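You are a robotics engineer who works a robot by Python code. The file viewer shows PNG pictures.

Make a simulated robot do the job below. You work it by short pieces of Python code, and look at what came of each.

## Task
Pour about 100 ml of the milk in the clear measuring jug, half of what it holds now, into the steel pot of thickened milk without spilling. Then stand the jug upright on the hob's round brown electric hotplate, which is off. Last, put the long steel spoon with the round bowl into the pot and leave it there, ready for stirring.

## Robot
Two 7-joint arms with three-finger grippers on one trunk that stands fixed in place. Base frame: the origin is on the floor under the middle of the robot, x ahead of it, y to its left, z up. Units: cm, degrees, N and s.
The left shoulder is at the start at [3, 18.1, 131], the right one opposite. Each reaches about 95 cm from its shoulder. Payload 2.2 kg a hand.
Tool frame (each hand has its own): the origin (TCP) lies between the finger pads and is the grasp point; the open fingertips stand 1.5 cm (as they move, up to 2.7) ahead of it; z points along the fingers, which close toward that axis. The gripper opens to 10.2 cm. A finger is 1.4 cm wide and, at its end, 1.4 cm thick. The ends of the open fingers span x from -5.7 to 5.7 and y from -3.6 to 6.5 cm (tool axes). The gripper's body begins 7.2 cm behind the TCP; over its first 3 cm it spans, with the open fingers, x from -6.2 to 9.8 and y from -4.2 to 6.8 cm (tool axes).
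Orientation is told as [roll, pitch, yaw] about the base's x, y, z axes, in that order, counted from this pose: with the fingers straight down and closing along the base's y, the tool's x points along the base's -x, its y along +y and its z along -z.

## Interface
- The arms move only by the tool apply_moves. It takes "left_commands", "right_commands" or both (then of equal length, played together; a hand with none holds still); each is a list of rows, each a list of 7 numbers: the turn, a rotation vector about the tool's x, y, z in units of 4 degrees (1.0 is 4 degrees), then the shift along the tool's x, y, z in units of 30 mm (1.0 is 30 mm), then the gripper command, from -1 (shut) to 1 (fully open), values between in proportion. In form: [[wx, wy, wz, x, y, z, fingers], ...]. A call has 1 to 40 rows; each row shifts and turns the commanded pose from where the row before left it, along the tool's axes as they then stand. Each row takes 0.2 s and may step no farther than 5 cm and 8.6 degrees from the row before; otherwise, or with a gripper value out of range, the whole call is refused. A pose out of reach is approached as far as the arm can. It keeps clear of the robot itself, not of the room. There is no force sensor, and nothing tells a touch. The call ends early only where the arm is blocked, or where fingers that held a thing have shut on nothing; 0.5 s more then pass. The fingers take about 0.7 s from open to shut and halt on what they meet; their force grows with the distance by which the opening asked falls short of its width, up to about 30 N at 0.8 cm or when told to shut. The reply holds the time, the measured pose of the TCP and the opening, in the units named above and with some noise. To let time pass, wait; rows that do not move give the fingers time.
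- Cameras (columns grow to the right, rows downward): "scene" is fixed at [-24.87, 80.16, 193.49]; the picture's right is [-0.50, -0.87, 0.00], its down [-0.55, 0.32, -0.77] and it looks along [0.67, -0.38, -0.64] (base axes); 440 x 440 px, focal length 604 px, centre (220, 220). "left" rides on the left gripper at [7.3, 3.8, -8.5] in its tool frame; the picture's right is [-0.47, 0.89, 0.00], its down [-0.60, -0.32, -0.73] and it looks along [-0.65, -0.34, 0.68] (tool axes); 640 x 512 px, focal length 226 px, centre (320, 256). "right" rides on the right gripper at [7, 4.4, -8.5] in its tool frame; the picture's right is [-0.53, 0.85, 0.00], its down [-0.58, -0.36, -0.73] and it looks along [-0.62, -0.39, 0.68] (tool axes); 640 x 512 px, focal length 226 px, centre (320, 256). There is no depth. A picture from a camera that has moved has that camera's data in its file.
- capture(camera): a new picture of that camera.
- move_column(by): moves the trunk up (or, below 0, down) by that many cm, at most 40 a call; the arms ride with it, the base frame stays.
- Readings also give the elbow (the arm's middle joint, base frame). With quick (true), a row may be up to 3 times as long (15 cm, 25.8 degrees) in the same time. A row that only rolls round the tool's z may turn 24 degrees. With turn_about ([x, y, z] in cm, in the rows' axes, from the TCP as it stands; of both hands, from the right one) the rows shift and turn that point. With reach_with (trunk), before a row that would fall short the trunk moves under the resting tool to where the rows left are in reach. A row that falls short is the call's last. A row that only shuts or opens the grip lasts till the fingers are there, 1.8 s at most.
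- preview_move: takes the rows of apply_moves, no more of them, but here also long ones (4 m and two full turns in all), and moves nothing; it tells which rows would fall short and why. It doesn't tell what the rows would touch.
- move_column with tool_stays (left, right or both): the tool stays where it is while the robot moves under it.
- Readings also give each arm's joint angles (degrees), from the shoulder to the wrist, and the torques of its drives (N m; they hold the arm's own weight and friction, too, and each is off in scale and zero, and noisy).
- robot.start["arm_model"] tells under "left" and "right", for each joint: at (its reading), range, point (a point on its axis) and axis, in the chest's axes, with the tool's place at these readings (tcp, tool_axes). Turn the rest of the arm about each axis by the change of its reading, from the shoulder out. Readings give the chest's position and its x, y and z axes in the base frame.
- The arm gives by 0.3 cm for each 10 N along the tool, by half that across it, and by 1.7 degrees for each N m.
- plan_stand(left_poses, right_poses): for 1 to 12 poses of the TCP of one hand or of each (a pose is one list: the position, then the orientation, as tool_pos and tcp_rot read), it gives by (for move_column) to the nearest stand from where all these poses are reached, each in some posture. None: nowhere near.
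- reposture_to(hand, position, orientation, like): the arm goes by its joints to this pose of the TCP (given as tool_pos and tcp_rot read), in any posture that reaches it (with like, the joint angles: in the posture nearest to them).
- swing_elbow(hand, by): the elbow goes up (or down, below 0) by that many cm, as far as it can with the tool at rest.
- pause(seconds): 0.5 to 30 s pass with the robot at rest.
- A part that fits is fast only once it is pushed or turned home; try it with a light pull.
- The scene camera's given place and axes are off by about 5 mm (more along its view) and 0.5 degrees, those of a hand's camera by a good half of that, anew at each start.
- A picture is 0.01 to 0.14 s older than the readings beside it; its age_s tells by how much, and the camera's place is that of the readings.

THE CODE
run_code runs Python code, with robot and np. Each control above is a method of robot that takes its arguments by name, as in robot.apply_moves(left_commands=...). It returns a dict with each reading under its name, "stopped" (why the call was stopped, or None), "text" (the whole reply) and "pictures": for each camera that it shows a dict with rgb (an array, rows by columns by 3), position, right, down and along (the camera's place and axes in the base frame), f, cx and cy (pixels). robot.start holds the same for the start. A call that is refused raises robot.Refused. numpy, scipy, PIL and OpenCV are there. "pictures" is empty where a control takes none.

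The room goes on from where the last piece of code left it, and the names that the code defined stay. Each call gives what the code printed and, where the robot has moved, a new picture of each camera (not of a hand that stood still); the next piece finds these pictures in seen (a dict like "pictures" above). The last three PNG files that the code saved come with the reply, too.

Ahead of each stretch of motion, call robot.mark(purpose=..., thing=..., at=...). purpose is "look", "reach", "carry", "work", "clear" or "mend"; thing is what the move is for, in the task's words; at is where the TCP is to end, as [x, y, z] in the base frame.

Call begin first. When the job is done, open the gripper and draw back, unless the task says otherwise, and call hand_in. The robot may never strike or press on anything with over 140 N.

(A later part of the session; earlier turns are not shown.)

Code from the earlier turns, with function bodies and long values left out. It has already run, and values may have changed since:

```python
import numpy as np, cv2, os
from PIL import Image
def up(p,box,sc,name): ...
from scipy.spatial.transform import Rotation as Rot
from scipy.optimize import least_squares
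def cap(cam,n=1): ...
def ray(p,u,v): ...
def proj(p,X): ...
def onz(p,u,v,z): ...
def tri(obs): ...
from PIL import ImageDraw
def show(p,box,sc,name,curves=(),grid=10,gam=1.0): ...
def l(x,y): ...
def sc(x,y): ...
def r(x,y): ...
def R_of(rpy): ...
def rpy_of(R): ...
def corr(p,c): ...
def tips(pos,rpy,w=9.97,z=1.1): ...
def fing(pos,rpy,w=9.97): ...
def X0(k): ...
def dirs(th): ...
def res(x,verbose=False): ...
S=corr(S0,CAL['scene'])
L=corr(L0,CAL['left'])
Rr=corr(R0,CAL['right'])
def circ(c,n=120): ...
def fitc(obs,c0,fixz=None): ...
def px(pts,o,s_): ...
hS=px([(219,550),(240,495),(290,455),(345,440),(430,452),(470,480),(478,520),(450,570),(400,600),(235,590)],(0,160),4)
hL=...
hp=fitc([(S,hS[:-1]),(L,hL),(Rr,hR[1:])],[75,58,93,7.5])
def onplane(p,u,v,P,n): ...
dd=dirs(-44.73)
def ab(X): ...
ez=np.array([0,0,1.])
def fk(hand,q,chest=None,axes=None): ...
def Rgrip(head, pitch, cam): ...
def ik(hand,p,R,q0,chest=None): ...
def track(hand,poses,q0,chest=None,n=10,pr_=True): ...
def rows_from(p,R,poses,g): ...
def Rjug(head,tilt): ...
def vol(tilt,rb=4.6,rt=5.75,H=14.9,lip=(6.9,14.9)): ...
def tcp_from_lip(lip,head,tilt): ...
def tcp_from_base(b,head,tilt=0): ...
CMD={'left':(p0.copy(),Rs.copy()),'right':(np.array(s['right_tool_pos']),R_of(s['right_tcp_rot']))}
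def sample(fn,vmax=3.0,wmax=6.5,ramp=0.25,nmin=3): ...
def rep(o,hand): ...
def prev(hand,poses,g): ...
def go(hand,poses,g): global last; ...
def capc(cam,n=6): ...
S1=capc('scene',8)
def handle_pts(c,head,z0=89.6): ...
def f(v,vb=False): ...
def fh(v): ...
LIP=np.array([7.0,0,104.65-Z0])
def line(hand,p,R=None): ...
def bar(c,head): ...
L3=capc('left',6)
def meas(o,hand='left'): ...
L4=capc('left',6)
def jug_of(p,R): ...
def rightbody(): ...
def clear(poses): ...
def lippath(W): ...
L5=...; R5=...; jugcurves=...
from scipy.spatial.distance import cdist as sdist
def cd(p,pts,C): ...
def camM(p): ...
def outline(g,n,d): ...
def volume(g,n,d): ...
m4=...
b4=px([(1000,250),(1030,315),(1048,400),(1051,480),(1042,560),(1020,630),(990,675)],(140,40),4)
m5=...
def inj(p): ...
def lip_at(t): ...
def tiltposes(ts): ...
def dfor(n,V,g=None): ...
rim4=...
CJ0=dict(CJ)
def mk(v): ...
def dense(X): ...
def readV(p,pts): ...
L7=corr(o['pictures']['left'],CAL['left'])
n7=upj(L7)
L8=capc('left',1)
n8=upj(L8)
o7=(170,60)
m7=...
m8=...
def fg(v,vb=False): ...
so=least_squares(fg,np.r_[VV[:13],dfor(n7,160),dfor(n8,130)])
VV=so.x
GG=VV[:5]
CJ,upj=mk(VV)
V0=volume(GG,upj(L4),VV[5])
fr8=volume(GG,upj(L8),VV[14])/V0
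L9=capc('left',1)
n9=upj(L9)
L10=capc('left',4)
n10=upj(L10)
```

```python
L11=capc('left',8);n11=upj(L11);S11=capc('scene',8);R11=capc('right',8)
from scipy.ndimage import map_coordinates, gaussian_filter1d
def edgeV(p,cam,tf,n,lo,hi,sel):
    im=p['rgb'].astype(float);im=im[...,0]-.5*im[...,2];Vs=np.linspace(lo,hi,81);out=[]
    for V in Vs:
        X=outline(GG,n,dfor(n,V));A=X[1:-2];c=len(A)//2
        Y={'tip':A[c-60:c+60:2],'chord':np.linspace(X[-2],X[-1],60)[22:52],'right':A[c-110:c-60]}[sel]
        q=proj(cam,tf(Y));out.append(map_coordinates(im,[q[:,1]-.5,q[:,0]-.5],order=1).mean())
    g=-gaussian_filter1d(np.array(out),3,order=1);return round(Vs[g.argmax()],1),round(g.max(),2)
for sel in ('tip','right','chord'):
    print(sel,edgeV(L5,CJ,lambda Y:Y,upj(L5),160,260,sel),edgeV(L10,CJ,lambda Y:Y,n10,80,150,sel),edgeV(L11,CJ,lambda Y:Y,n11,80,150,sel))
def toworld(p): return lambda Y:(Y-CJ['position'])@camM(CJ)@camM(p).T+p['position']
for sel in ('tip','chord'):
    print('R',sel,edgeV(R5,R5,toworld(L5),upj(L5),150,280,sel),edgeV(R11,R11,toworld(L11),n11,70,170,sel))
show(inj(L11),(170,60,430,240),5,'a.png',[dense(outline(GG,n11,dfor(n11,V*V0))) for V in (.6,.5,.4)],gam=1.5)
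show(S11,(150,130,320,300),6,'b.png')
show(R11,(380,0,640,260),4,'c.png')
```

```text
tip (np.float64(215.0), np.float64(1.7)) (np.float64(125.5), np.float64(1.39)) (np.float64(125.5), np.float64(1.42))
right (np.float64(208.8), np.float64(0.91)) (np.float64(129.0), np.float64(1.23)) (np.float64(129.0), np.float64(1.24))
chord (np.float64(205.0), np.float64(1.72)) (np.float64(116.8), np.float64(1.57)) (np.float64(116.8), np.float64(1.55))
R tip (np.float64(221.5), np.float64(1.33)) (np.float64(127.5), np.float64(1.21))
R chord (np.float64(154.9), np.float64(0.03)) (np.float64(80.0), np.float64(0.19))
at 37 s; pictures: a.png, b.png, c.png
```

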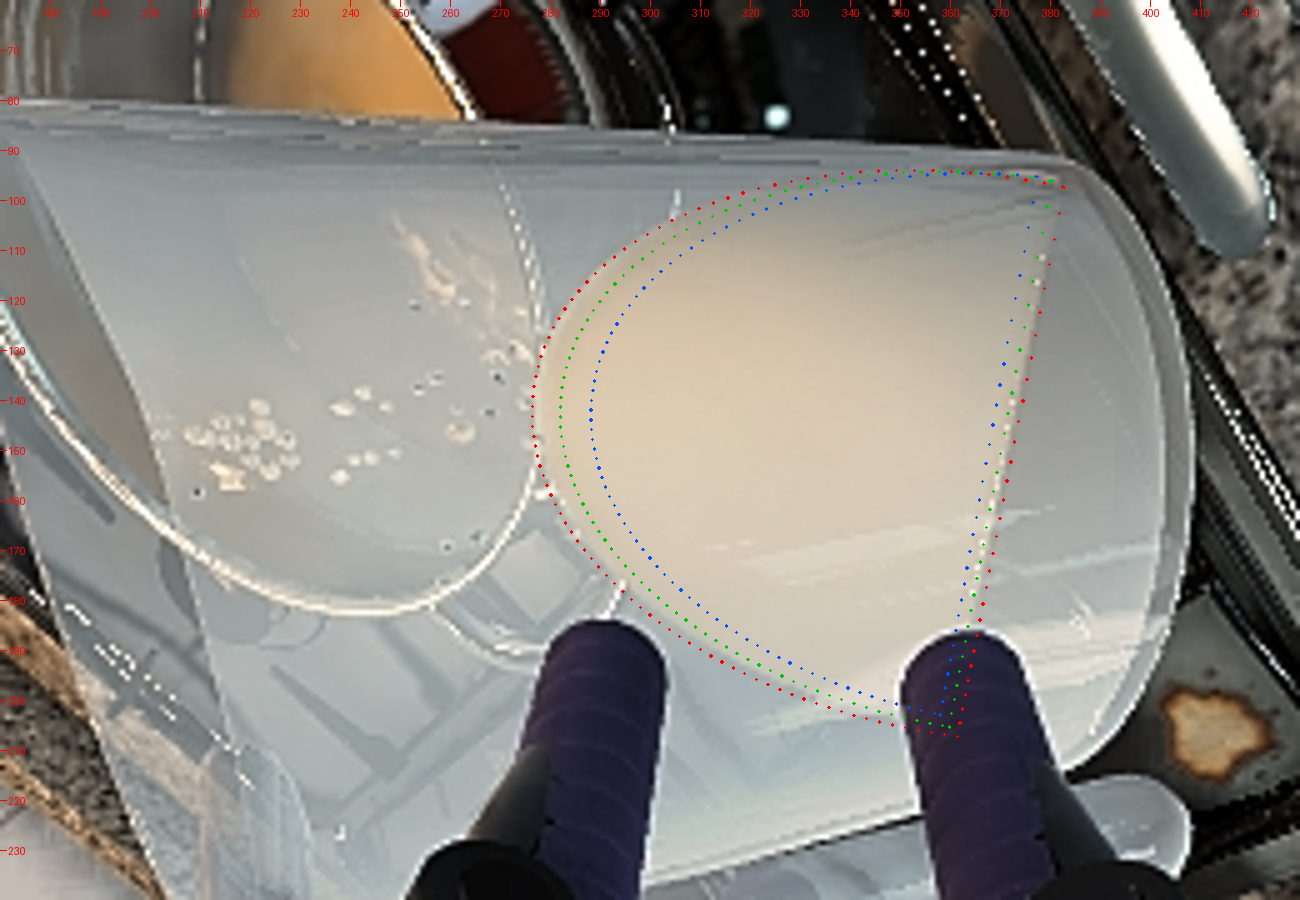

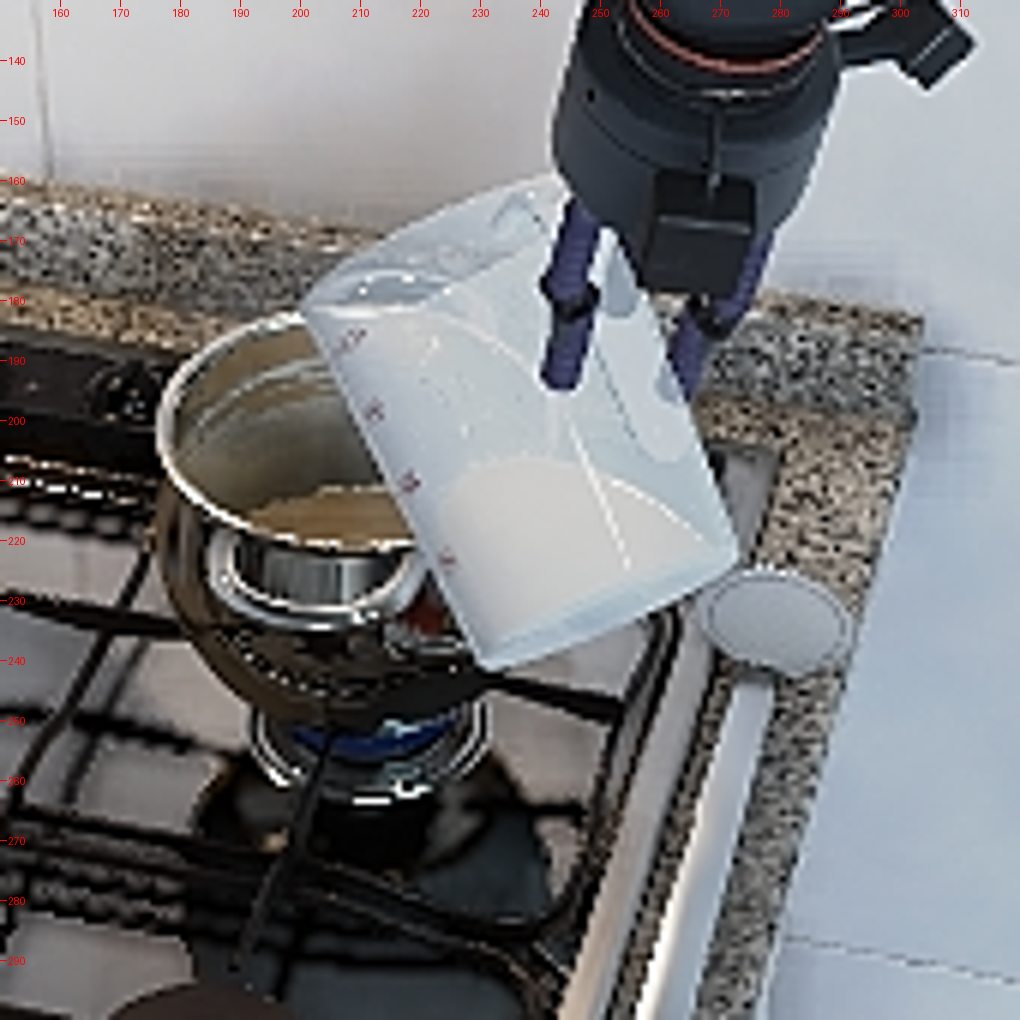

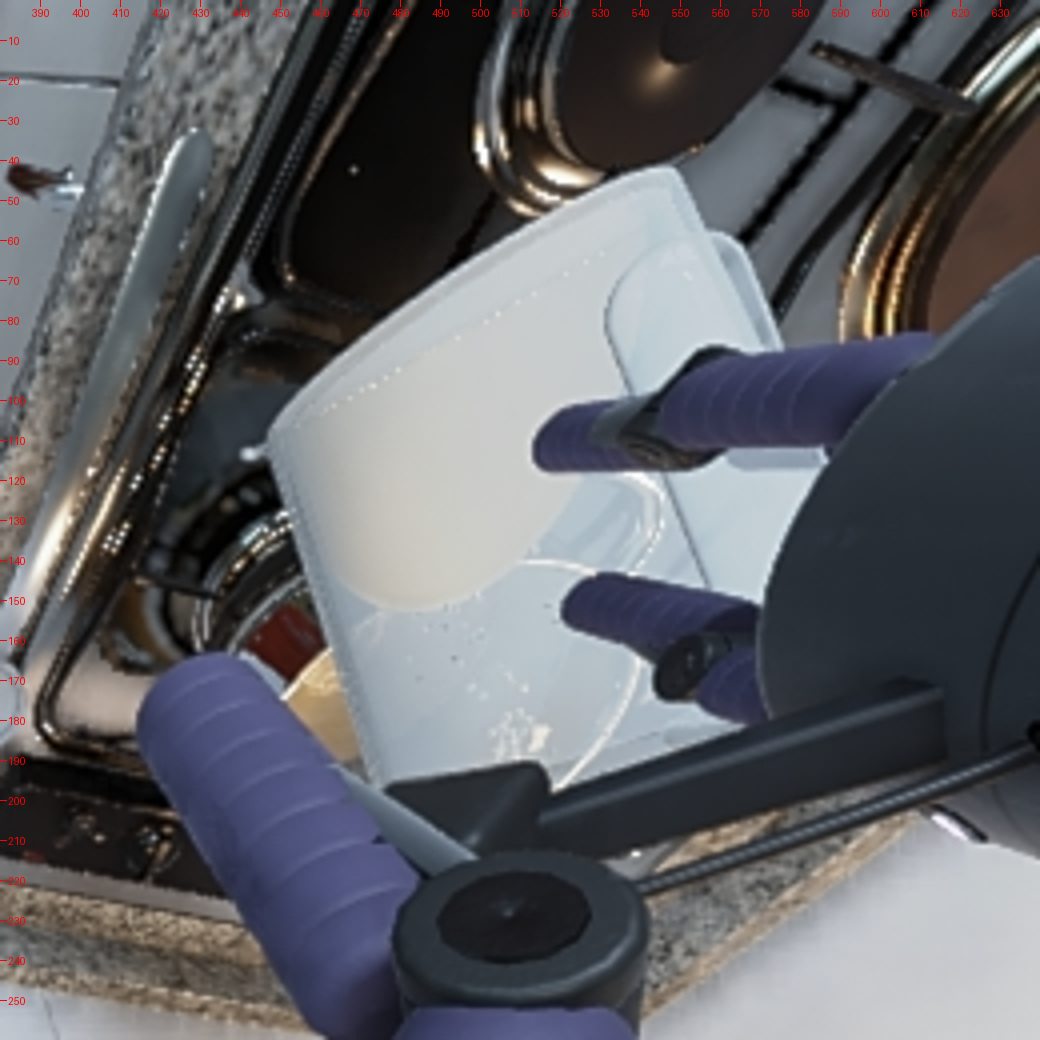

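```python
ts=[53,55.3,58,60.8,63.4,65.7,67.7,69.3,70.6,71.6,72.3,72.7]+[72.8]*11+[71.8,69.5,66.5,63,59.5,56.3,53.8,52.4,52]
poses=tiltposes(ts)
if prev('left',poses,-1):
    o=go('left',poses,-1)
    L12=capc('left',6);n12=upj(L12);R12=capc('right',6)
    for sel in ('tip','right','chord'): print(sel,edgeV(L12,CJ,lambda Y:Y,n12,70,135,sel))
    print('R',edgeV(R12,R12,toworld(L12),n12,60,150,'tip'))
    show(inj(L12),(170,60,430,240),5,'a.png',[dense(outline(GG,n12,dfor(n12,V*V0))) for V in (.6,.5,.4)],gam=1.5)
```

```text
32 rows: every row is in reach
t 44.2 stopped None pos [58.47, 24.22, 122.1] w 2.97 q [1.5, 19.3, 8.9, 99.1, 149.1, -37.7, -42.8] tau [-6.43, -18.97, -13.13, -8.62, -0.19, 0.69, 0.02] chest [0.43, 0.08, 131.0]
  err [-0.19 -0.18  0.17] [ 0.04  0.26 -0.23]
tip (np.float64(111.4), np.float64(1.38))
right (np.float64(113.1), np.float64(1.22))
chord (np.float64(103.3), np.float64(1.59))
R (np.float64(116.2), np.float64(1.34))
at 44 s; pictures: scene, a.png
```

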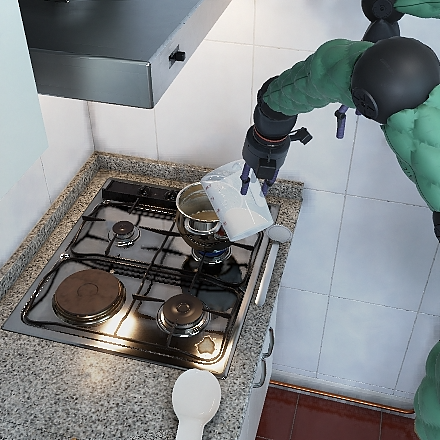

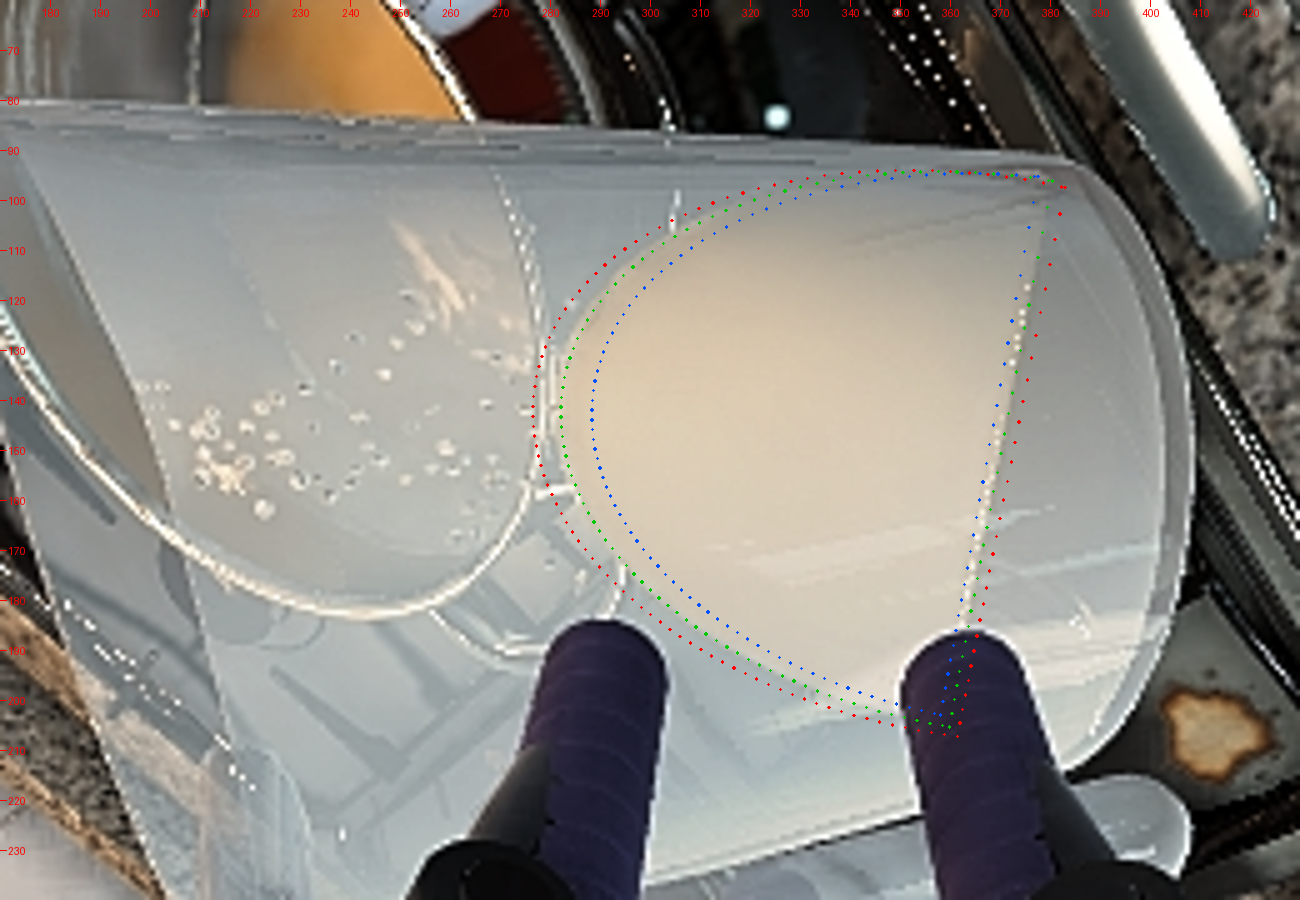

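```python
HP=np.array([76.3,57.9,92.15]);HD2=10
lend=HP+[0,0,4.5]+Rjug(HD2,0)@LIP
best=None
for h1 in (-3,0,3):
  for x1 in (71,73):
    W=[[*lip_at(52),0,52],[x1,34,118,h1,30],[77,49,117,(h1+HD2)/2,9],[*lend,HD2,0]]
    poses=sample(lippath(W),2.3,3.2,.24)
    q=np.array(last['left_joint angles']);Q=[]
    for pp in poses: q,_=ik('left',*pp,q);Q.append(q)
    dq=np.abs(np.diff(Q,axis=0)).max(0);print(h1,x1,dq.round(1),Q[-1].round())
    if best is None or dq.max()<best[0]: best=(dq.max(),poses)
poses=best[1];clear(poses)
if prev('left',poses,-1) and best[0]<12:
    robot.mark(purpose='carry',thing='clear measuring jug',at=tcp_from_base(HP,HD2)[0].round(1).tolist())
    o=go('left',poses,-1)
    L13=capc('left',6);S13=capc('scene',6);R13=capc('right',6)
    show(L13,(240,0,600,300),3.6,'a.png',[circ(hp)],gam=.9)
    show(S13,(20,200,200,360),6,'b.png',[circ(hp)]+jugcurves(o))
```

```text
-3 71 [ 3.7  8.3 15.3  9.9 27.4  6.9 24.7] [ 42.  57.  -7.  91. 141.  41. -56.]
-3 73 [ 3.5  6.2 10.1  6.4 26.5  6.7 24. ] [ 42.  55.  -3.  89. 141.  41. -56.]
0 71 [3.7 4.8 9.  4.9 4.8 5.2 3.4] [ 42.  33.  46.  54. 134.  35. -47.]
0 73 [3.5 4.7 9.7 5.  4.4 5.1 3.3] [ 42.  33.  46.  55. 134.  35. -48.]
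3 71 [ 3.3  7.4 13.4  7.5  7.5  4.5  5.7] [ 42.  26.  71.  27. 122.  30. -34.]
3 73 [ 3.3  7.4 13.5  7.7  7.6  4.4  5.8] [ 42.  25.  72.  27. 122.  29. -33.]
[[  2.9   3.    3.2   3.5   3.8   4.1   4.4   4.6   4.7   4.6   4.4   4.2   4.2   4.4   4.8   5.5   6.4   7.7   9.1  10.7  12.2  13.5  14.6  15.4  15.9  16.2  16.4]
 [105.  105.1 105.3 105.5 105.8 106.1 106.4 106.5 106.4 106.1 105.6 105.1 104.5 104.1 103.6 103.2 102.8 102.4 101.8 101.  100.   99.1  98.3  97.6  97.1  96.8  96.6]
 [  5.4   5.1   4.7   4.3   4.2   4.6   5.5   7.    8.7  10.6  12.8  14.9  17.2  19.3  21.5  23.6  25.7  27.9  30.   32.2  34.4  36.2  37.5  38.3  38.9  39.2  39.3]
 [ 12.2  12.6  12.9  13.5  14.3  14.9  15.6  16.1  16.6  17.2  17.9  18.4  19.1  19.8  20.6  21.6  22.5  23.6  25.   26.5  28.2  29.7  30.9  31.9  32.6  33.   33.2]]
27 rows: every row is in reach
t 50.2 stopped None pos [66.37, 55.46, 105.29] w 2.97 q [41.8, 25.6, 62.0, 41.1, 128.1, 32.1, -41.2] tau [-5.76, -24.55, -15.98, -9.16, 0.25, 2.44, 0.12] chest [0.46, 0.23, 130.99]
  err [-0.26 -0.12  0.19] [ 0.15  0.44 -0.19]
at 51 s; pictures: scene, left, a.png, b.png
```

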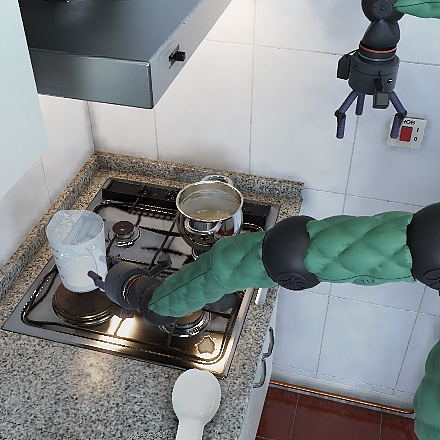

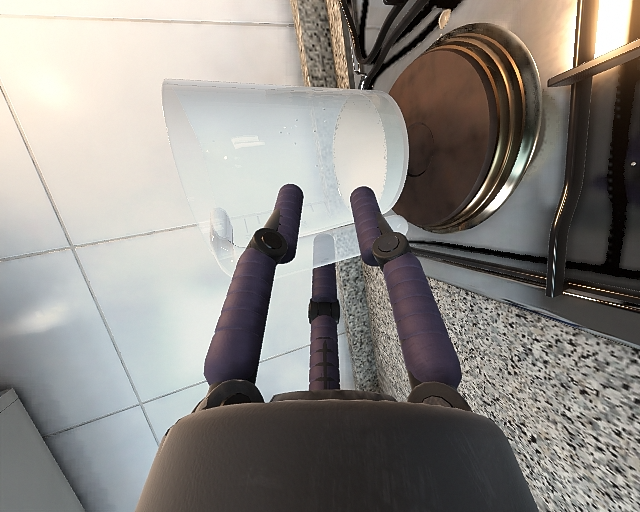

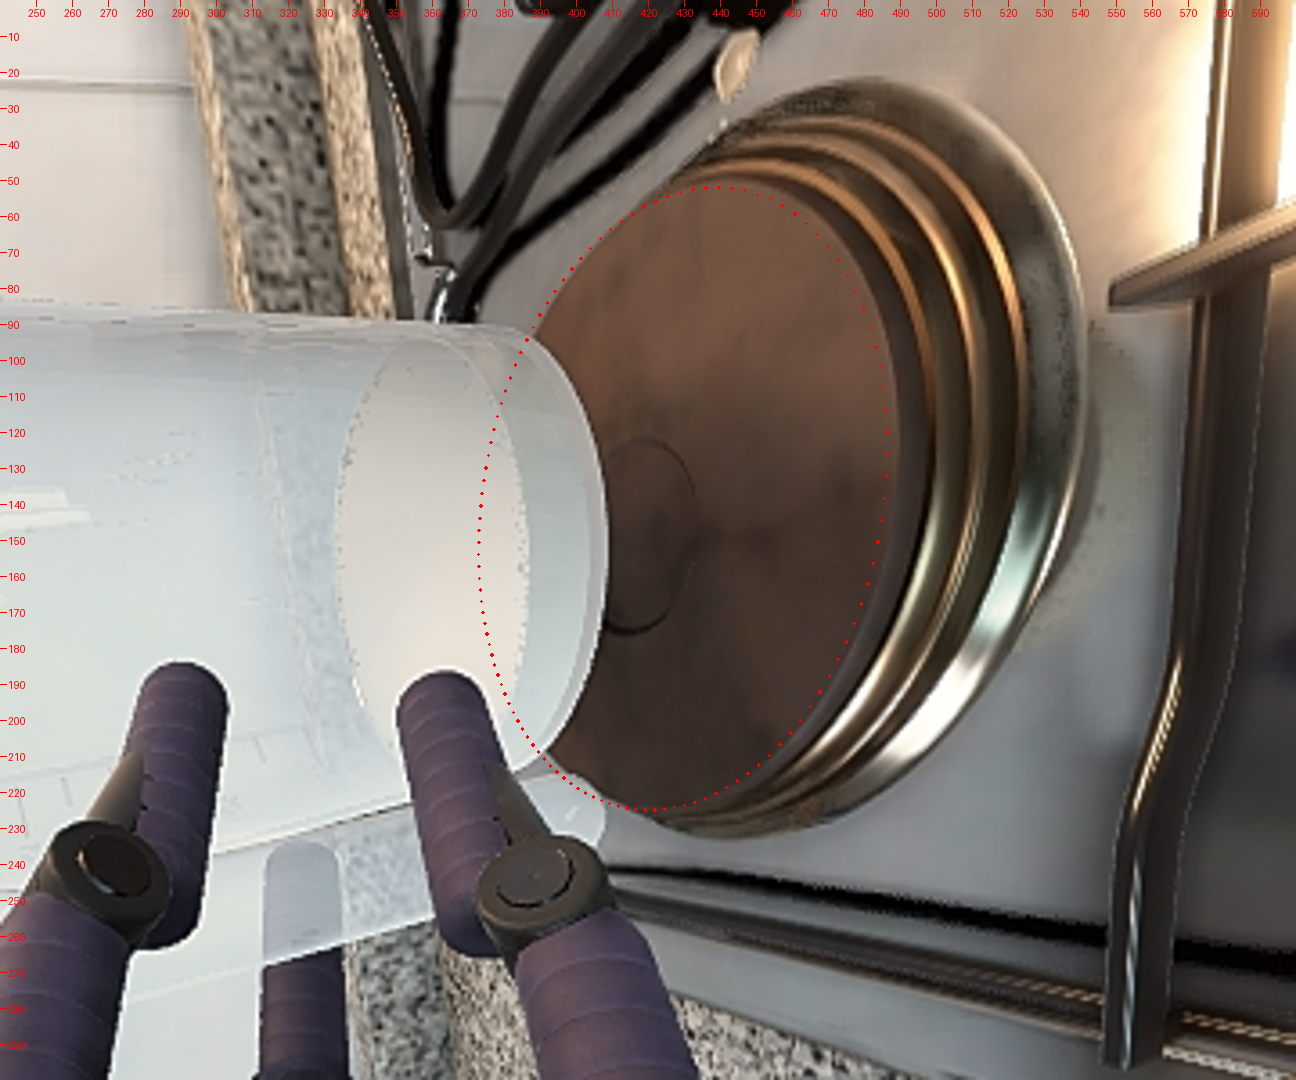

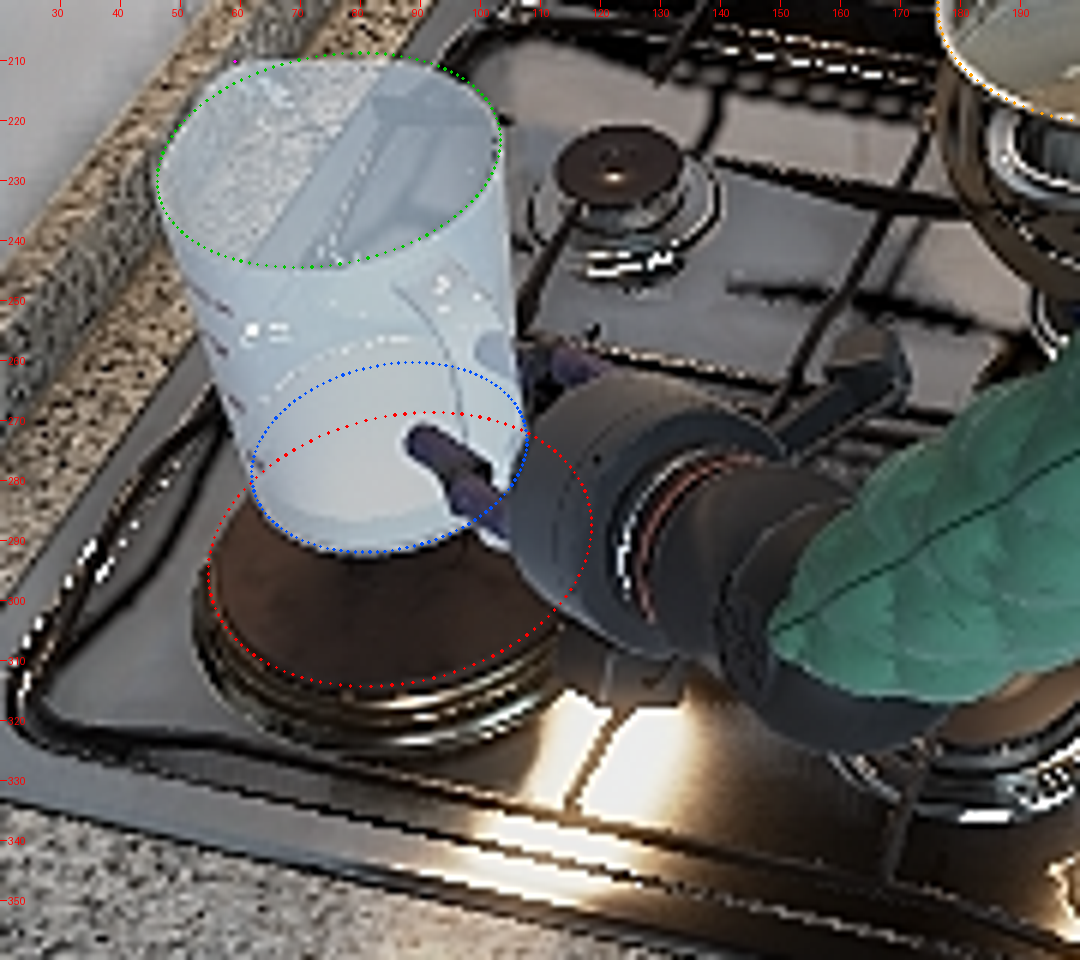

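```python
def planeNCC(pa,pb,xy,zs,blur=(0,0)):
    ga,gb=[cv2.GaussianBlur(cv2.cvtColor(p['rgb'],cv2.COLOR_RGB2GRAY).astype(np.float32),(0,0),max(.3,b)) for p,b in zip((pa,pb),blur)];out=[]
    for z in zs:
        X=np.c_[xy,np.full(len(xy),z)];A=proj(pa,X);B=proj(pb,X)
        out.append(np.corrcoef(map_coordinates(ga,[A[:,1]-.5,A[:,0]-.5],order=1),map_coordinates(gb,[B[:,1]-.5,B[:,0]-.5],order=1))[0,1])
    i=np.argmax(out);return round(zs[i],2),round(out[i],2)
xy=np.array([onz(L3,u,v,89.7)[:2] for u in range(440,520,2) for v in range(90,260,2)]);zs=np.arange(88,91.5,.05)
print(planeNCC(L3,L4,xy,zs,(1.5,1.5)),planeNCC(L3,L,xy,zs,(3,.5)),planeNCC(L4,L,xy,zs,(3,.5)))
hL13=px([(545,320),(590,255),(650,205),(720,181),(790,203),(850,270),(890,370),(897,470),(878,590),(835,695),(770,770),(700,805),(640,810)],(240,0),3.6)
cdist=cd;hp2=fitc([(S,hS[:-1]),(L,hL),(L13,hL13)],hp);cdist=sdist
print(tri([(L,)+l(803,654)[1:],(Rr,)+r(1037,411)[1:],(L13,240+737/3.6,64/3.6)]))
m13=px([(365,395),(347,450),(336,520),(338,590),(347,660),(440,341),(480,375),(510,440),(526,520),(529,600),(520,670)],(240,0),3.6)
n=upj(L13);so=least_squares(lambda d:cd(CJ,m13,outline(GG,n,d[0])),[1.4]);print('left',volume(GG,n,so.x[0]),'of',V0)
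```

```text
(np.float64(90.95), np.float64(0.95)) (np.float64(89.8), np.float64(0.72)) (np.float64(89.3), np.float64(0.75))
[76.22 57.92 92.06  7.32] 1.39
(array([81.94, 49.82, 89.67]), [[-0.3, -0.1], [-0.6, 0.2], [-2.1, 2.3]])
left 110.29511005048894 of 211.92240105465535
at 51 s; pictures: none, as the robot has not moved
```

```python
pt,Rt=tcp_from_base([76.3,57.95,92.0],HD2,-0.3);pt[2]=100.45;print(pt)
a,Ra=CMD['left'];fn=line('left',pt,Rt)
o=go('left',[fn(t) for t in (.08,.25,.46,.65,.79,.88,.94,.98,1)],-1)
L14=capc('left',6);S14=capc('scene',6)
show(L14,(140,0,560,300),3.2,'a.png',gam=1.0)
ov=dict(L14);g3=cv2.cvtColor(L13['rgb'],cv2.COLOR_RGB2GRAY);g4=cv2.cvtColor(L14['rgb'],cv2.COLOR_RGB2GRAY);ov['rgb']=np.stack([g3,g4,g4],-1)
show(ov,(140,40,480,330),3.5,'b.png',gam=1.3)
```

```text
[ 66.58724347  55.62727297 100.45      ]
t 53.5 stopped None pos [66.48, 55.43, 100.63] w 2.97 q [43.1, 33.5, 61.0, 36.3, 129.0, 34.6, -43.1] tau [-6.14, -25.03, -14.48, -8.79, 0.4, 2.47, -0.01] chest [0.47, 0.24, 130.99]
  err [-0.11 -0.2   0.18] [ 0.07  0.25 -0.05]
at 55 s; pictures: scene, left, a.png, b.png
```

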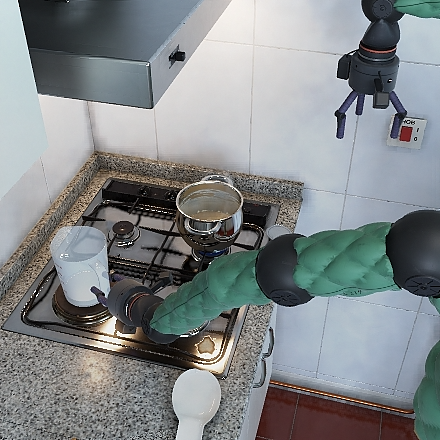

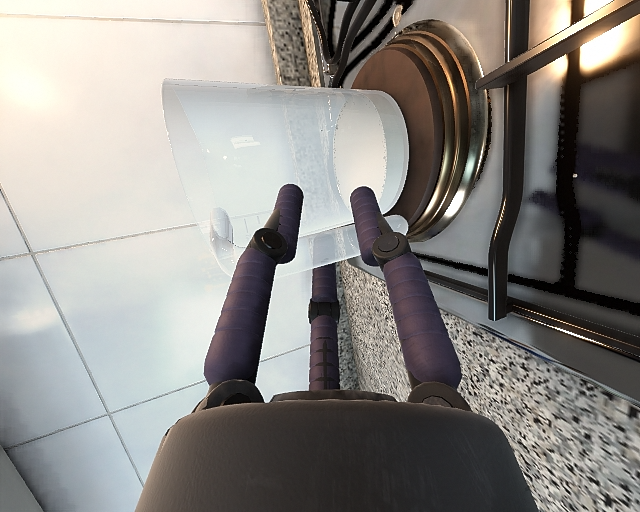

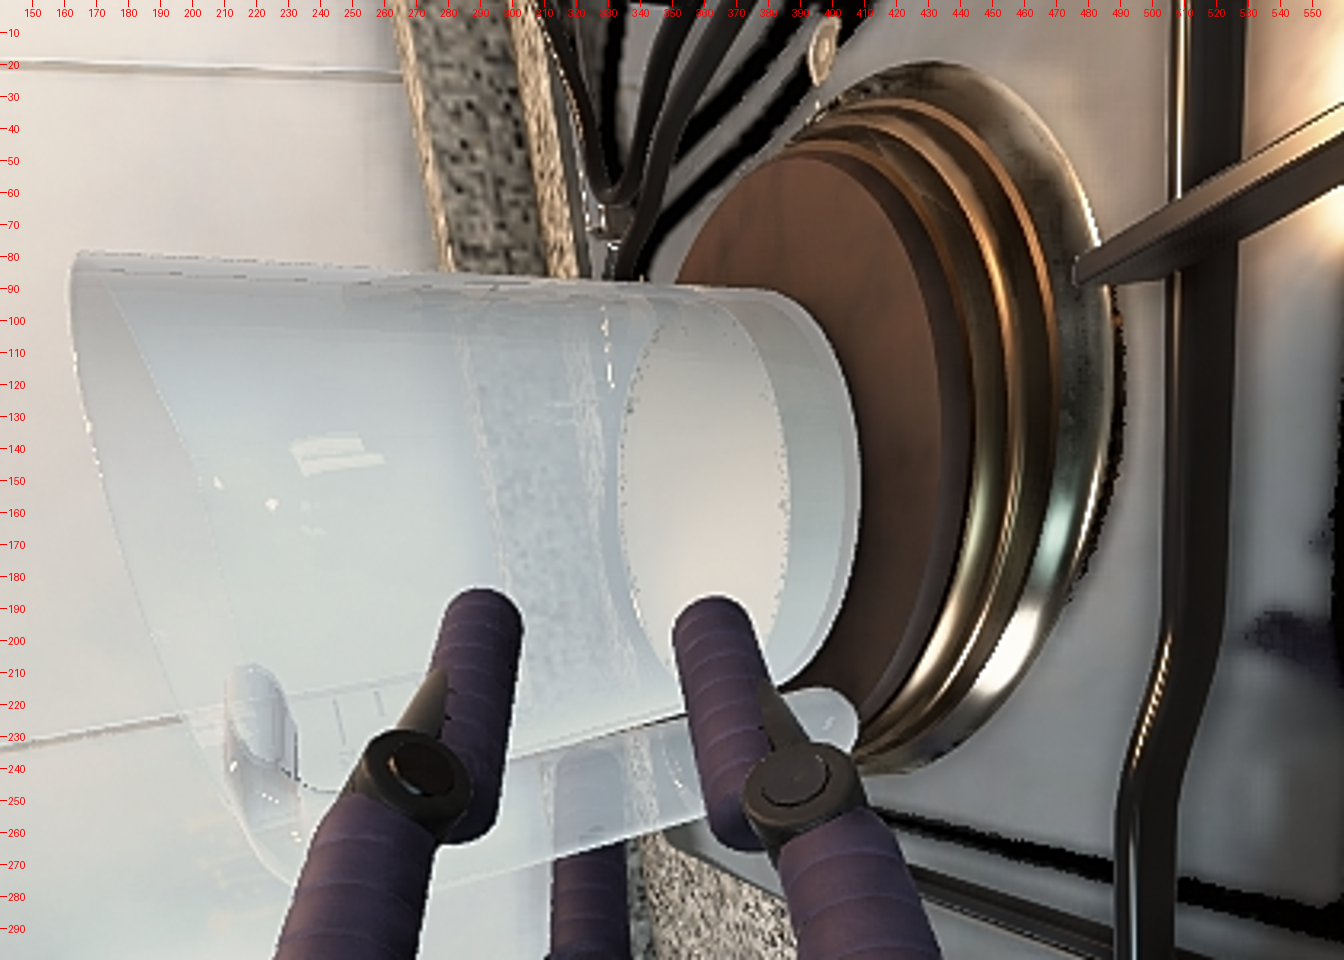

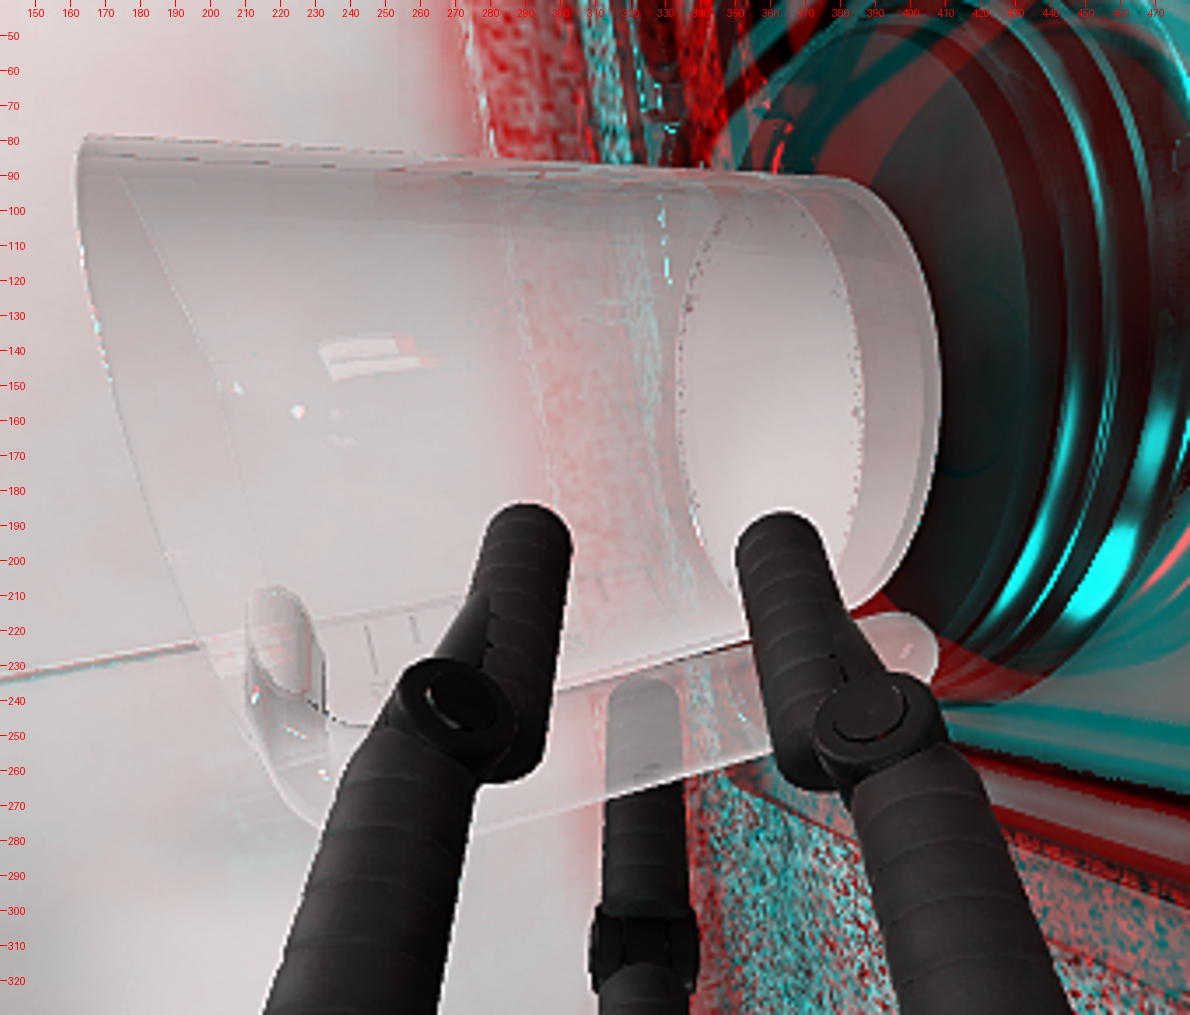

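```python
hL14=px([(680,275),(705,225),(750,175),(800,157),(850,178),(895,235),(925,320),(941,420),(935,530),(910,630),(880,695)],(140,0),3.2)
so=least_squares(lambda c:cd(CJ0,hL14,circ((c[0],c[1],c[2],7.32),200)),[0,0,0]);print(so.x,so.fun.round(1))
p,R=CMD['left']
o=go('left',[(p-[0,0,.2],R),(p-[0,0,.4],R)],-1)
L15=capc('left',4)
show(L15,(140,0,560,300),3.2,'a.png',gam=1.0)
```

```text
[0.03199504 0.02359601 0.32401831] [-1.2 -0.7  0.2  1.1  0.3 -0.4 -1.  -0.2 -0.3 -0.   0.8]
t 56.0 stopped None pos [66.59, 55.55, 100.5] w 2.97 q [43.2, 34.2, 60.6, 35.9, 128.9, 35.0, -42.9] tau [-5.23, -23.19, -13.49, -7.72, 0.14, 1.63, -0.08] chest [0.44, 0.21, 131.0]
  err [ 0.   -0.08  0.45] [ 0.07 -0.03 -0.21]
at 56 s; pictures: scene, a.png
```

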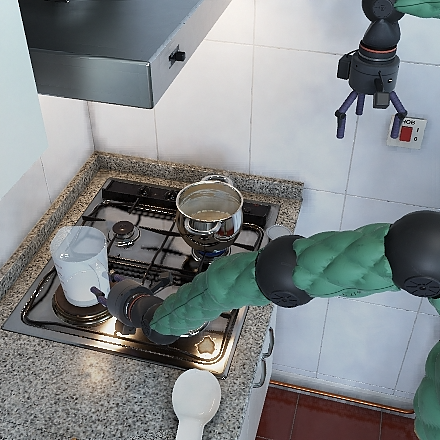

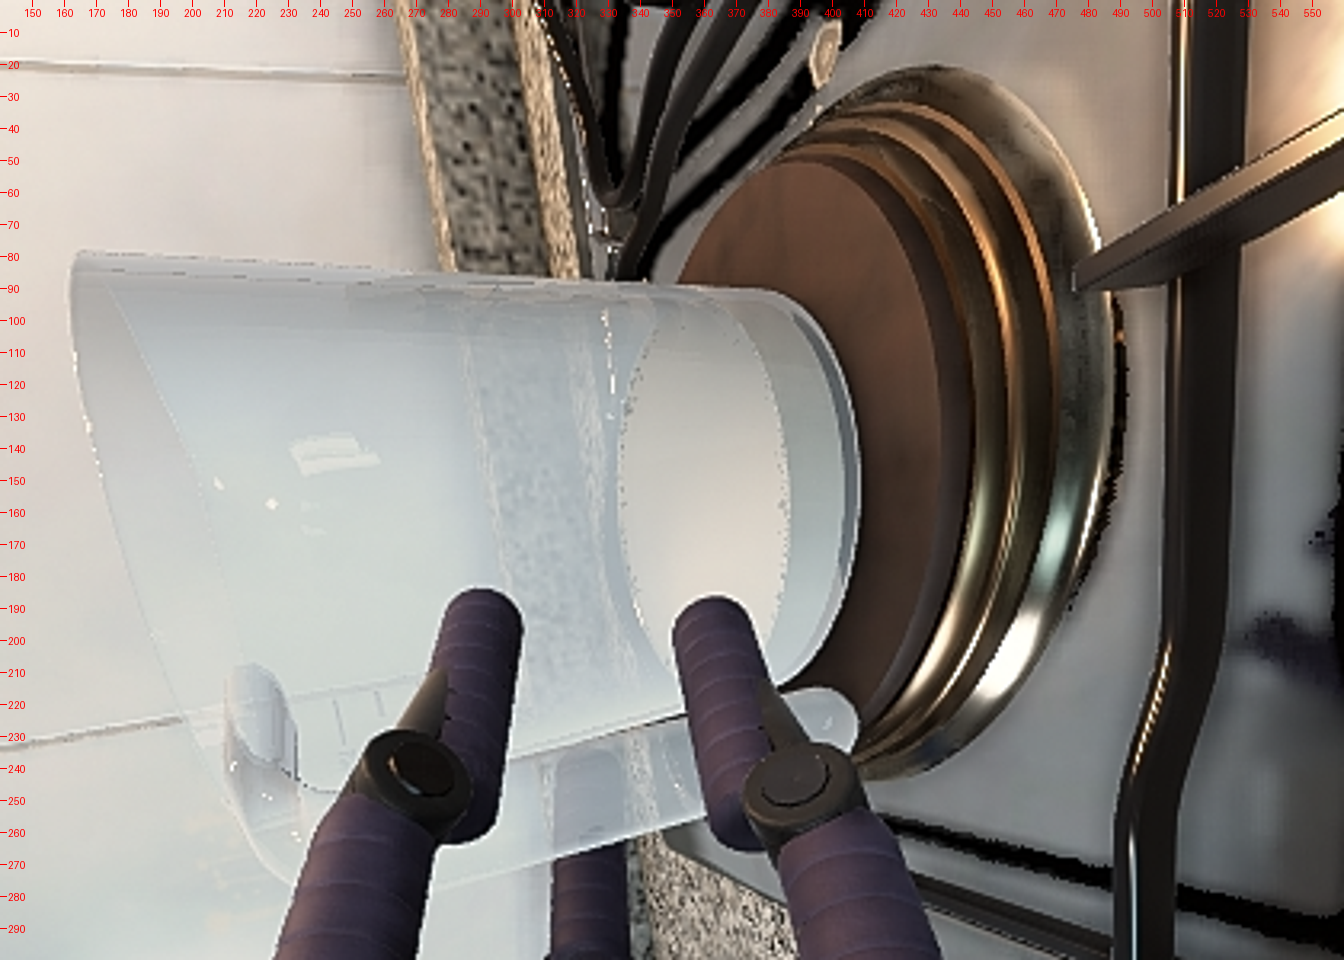

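```python
show(L5,(330,0,450,130),8,'a.png',gam=.9)
show(Rr,(345,20,455,200),6,'b.png',gam=.9)
PC=np.array([77.0,24.95,105.4])
show(S1,(165,165,305,315),7,'c.png',[circ((PC[0],PC[1],z,r_)) for z,r_ in ((105.4,7.9),(101,8.3),(96.4,6.4),(93.3,4.5))],gam=.7)
print(tri([(L5,421,110.5),(Rr,429.5,31.3),(S,259.5,306.2),(L,238.8,209.4)]))
def Rspoon(head,tilt,roll): return Rot.from_euler('ZYX',[head,tilt,roll],degrees=True).as_matrix()
for hand,sh in (('left',[3,18.1,131]),('right',[3,-18.1,131])):
  for head,roll in ((-45,25),(-45,35),(-45,45),(-30,45),(-70,20),(-90,15),(-110,10),(-135,0),(-160,0),(180,0)):
    Rs_=Rspoon(head,44,roll);rim=PC-7.8*np.array([np.cos(np.radians(head)),np.sin(np.radians(head)),0]);w=rim+Rs_@[-6.5,0,25.4]
    print(hand,head,roll,w.round(1),np.linalg.norm(w-sh).round(1))
```

```text
(array([53.87, 25.01, 90.06]), [[1.2, -0.5], [0.0, 0.3], [-0.3, 0.4], [0.2, 0.5]])
left -45 25 [ 71.9  14.9 126.5] 69.1
left -45 35 [ 68.1  13.2 124.9] 65.6
left -45 45 [ 64.3  12.2 122.8] 62.1
left -30 45 [ 68.    9.4 122.8] 66.1
left -70 20 [ 70.2  18.1 127.1] 67.4
left -90 15 [ 70.4  20.4 127.6] 67.6
left -110 10 [ 71.2  21.9 127.9] 68.4
left -135 0 [ 73.3  21.3 128.2] 70.5
left -160 0 [ 72.1  23.2 128.2] 69.4
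left 180 0 [ 71.8  25.  128.2] 69.2
right -45 25 [ 71.9  14.9 126.5] 76.5
right -45 35 [ 68.1  13.2 124.9] 72.5
right -45 45 [ 64.3  12.2 122.8] 68.9
right -30 45 [ 68.    9.4 122.8] 71.1
right -70 20 [ 70.2  18.1 127.1] 76.5
right -90 15 [ 70.4  20.4 127.6] 77.7
right -110 10 [ 71.2  21.9 127.9] 79.1
right -135 0 [ 73.3  21.3 128.2] 80.7
right -160 0 [ 72.1  23.2 128.2] 80.6
right 180 0 [ 71.8  25.  128.2] 81.2
at 56 s; pictures: a.png, b.png, c.png
```

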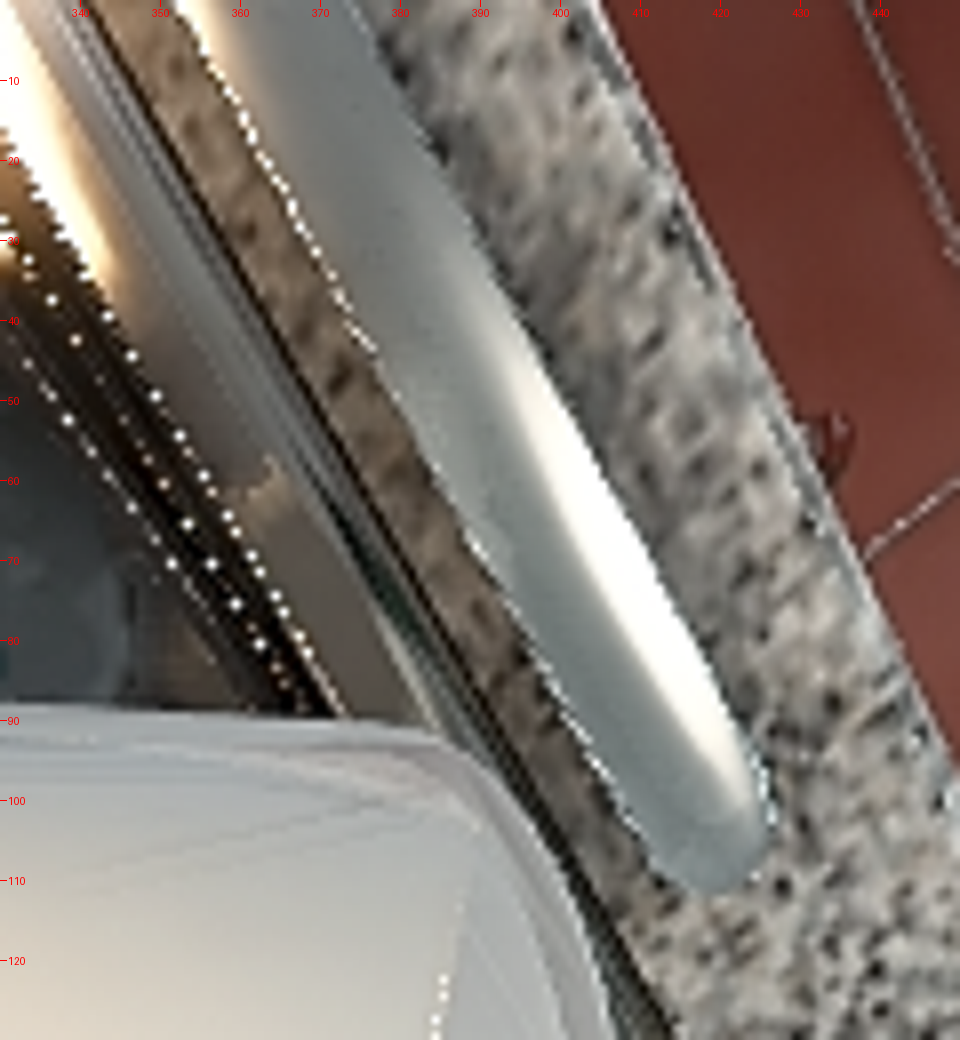

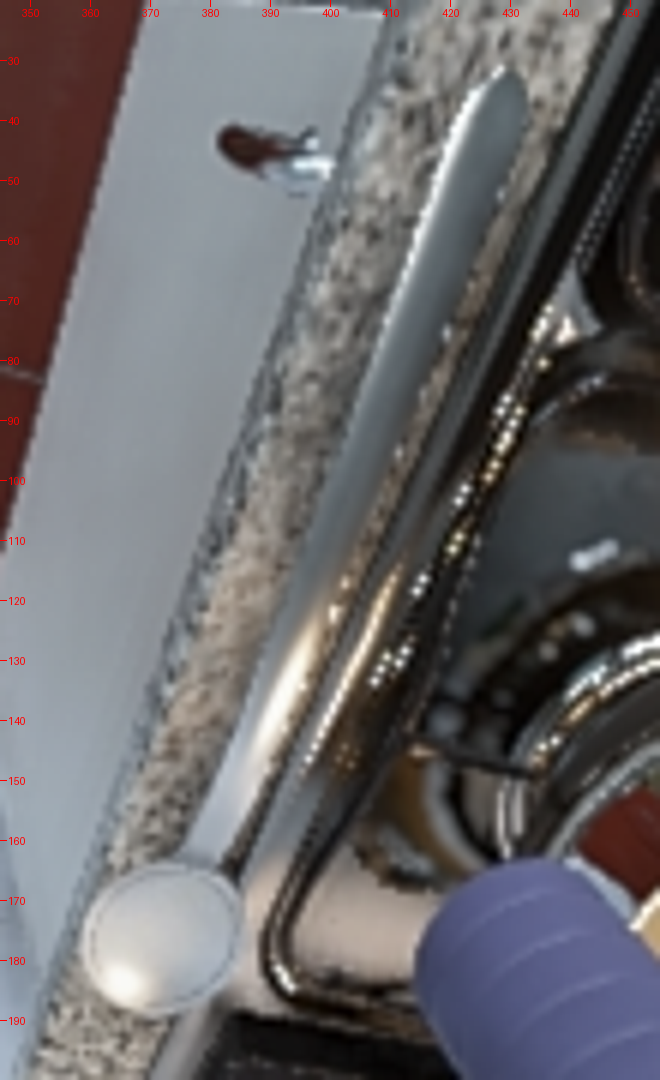

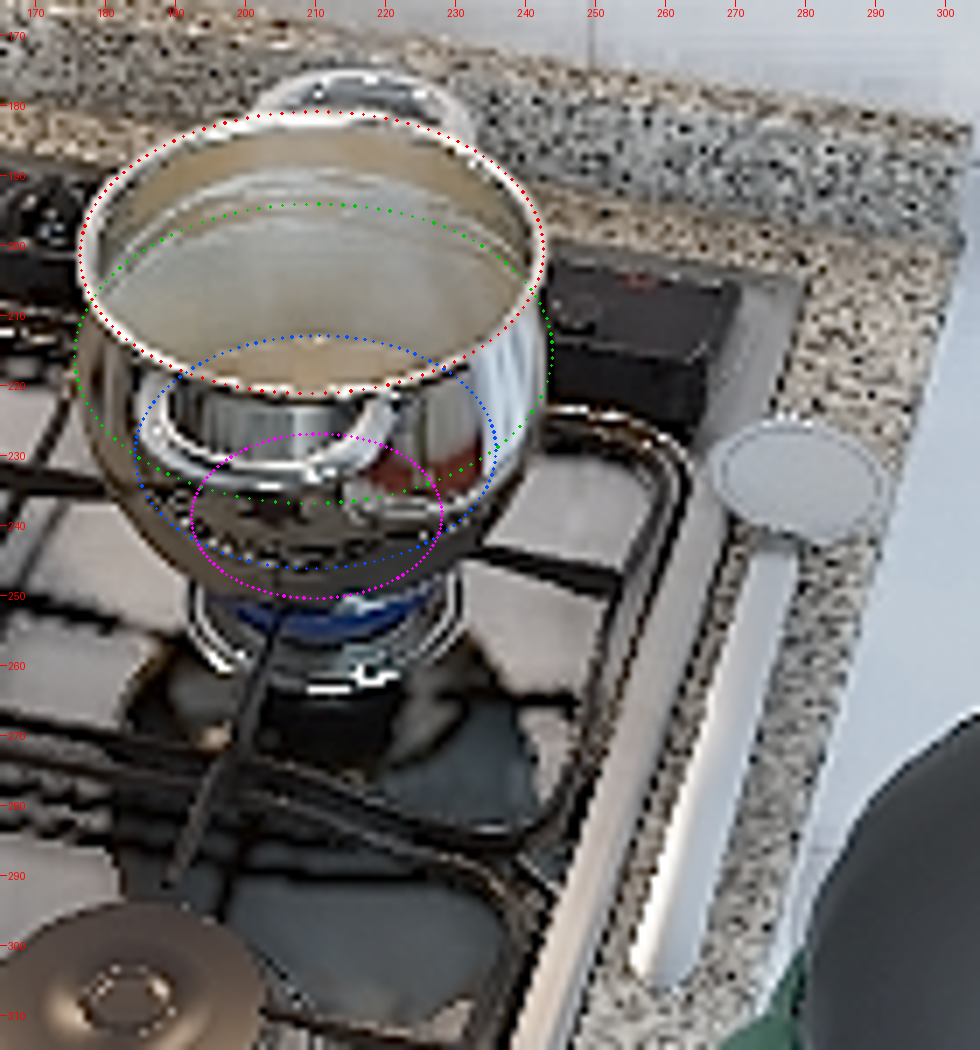

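```python
def W3(a,b,z): return np.multiply.outer(a,dd['a'])+np.multiply.outer(b,dd['b'])+np.multiply.outer(z,ez)
def ortho(ps,z,name,ar=(17,53),br=(51,61),sc_=30,gam=.9):
    A,B=np.meshgrid(np.arange(ar[0],ar[1],1/sc_),np.arange(br[1],br[0],-1/sc_));X=W3(A,B,np.full(A.shape,z));ims=[]
    for p in ps:
        q=(proj(p,X)-.5).astype(np.float32);im=cv2.remap(p['rgb'],q[...,0],q[...,1],cv2.INTER_CUBIC);im=Image.fromarray((255*(im/255)**gam).astype(np.uint8));d=ImageDraw.Draw(im)
        for a in range(ar[0]+1,ar[1]):
            for b in range(br[0]+1,br[1]):
                x,y=(a-ar[0])*sc_,(br[1]-b)*sc_;d.ellipse([x-1,y-1,x+1,y+1],fill=(255,0,0))
                if a==ar[0]+1: d.text((2,y-5),str(b),fill=(255,255,0))
            if a%2==0: d.text((x-6,2),str(a),fill=(255,255,0))
        ims.append(np.array(im))
    Image.fromarray(np.vstack(ims)).save(name)
print([ab(p['position']) for p in (S1,L,Rr,L5)])
ortho([S1,L,Rr,L5],90,'a.png')
```

```text
[array([-73. ,  39.5, 193.1]), array([-20.8,  66.4, 141.4]), array([ 22.4,  37.2, 143.5]), array([ 28.7,  51.4, 130.5])]
at 56 s; pictures: a.png
```

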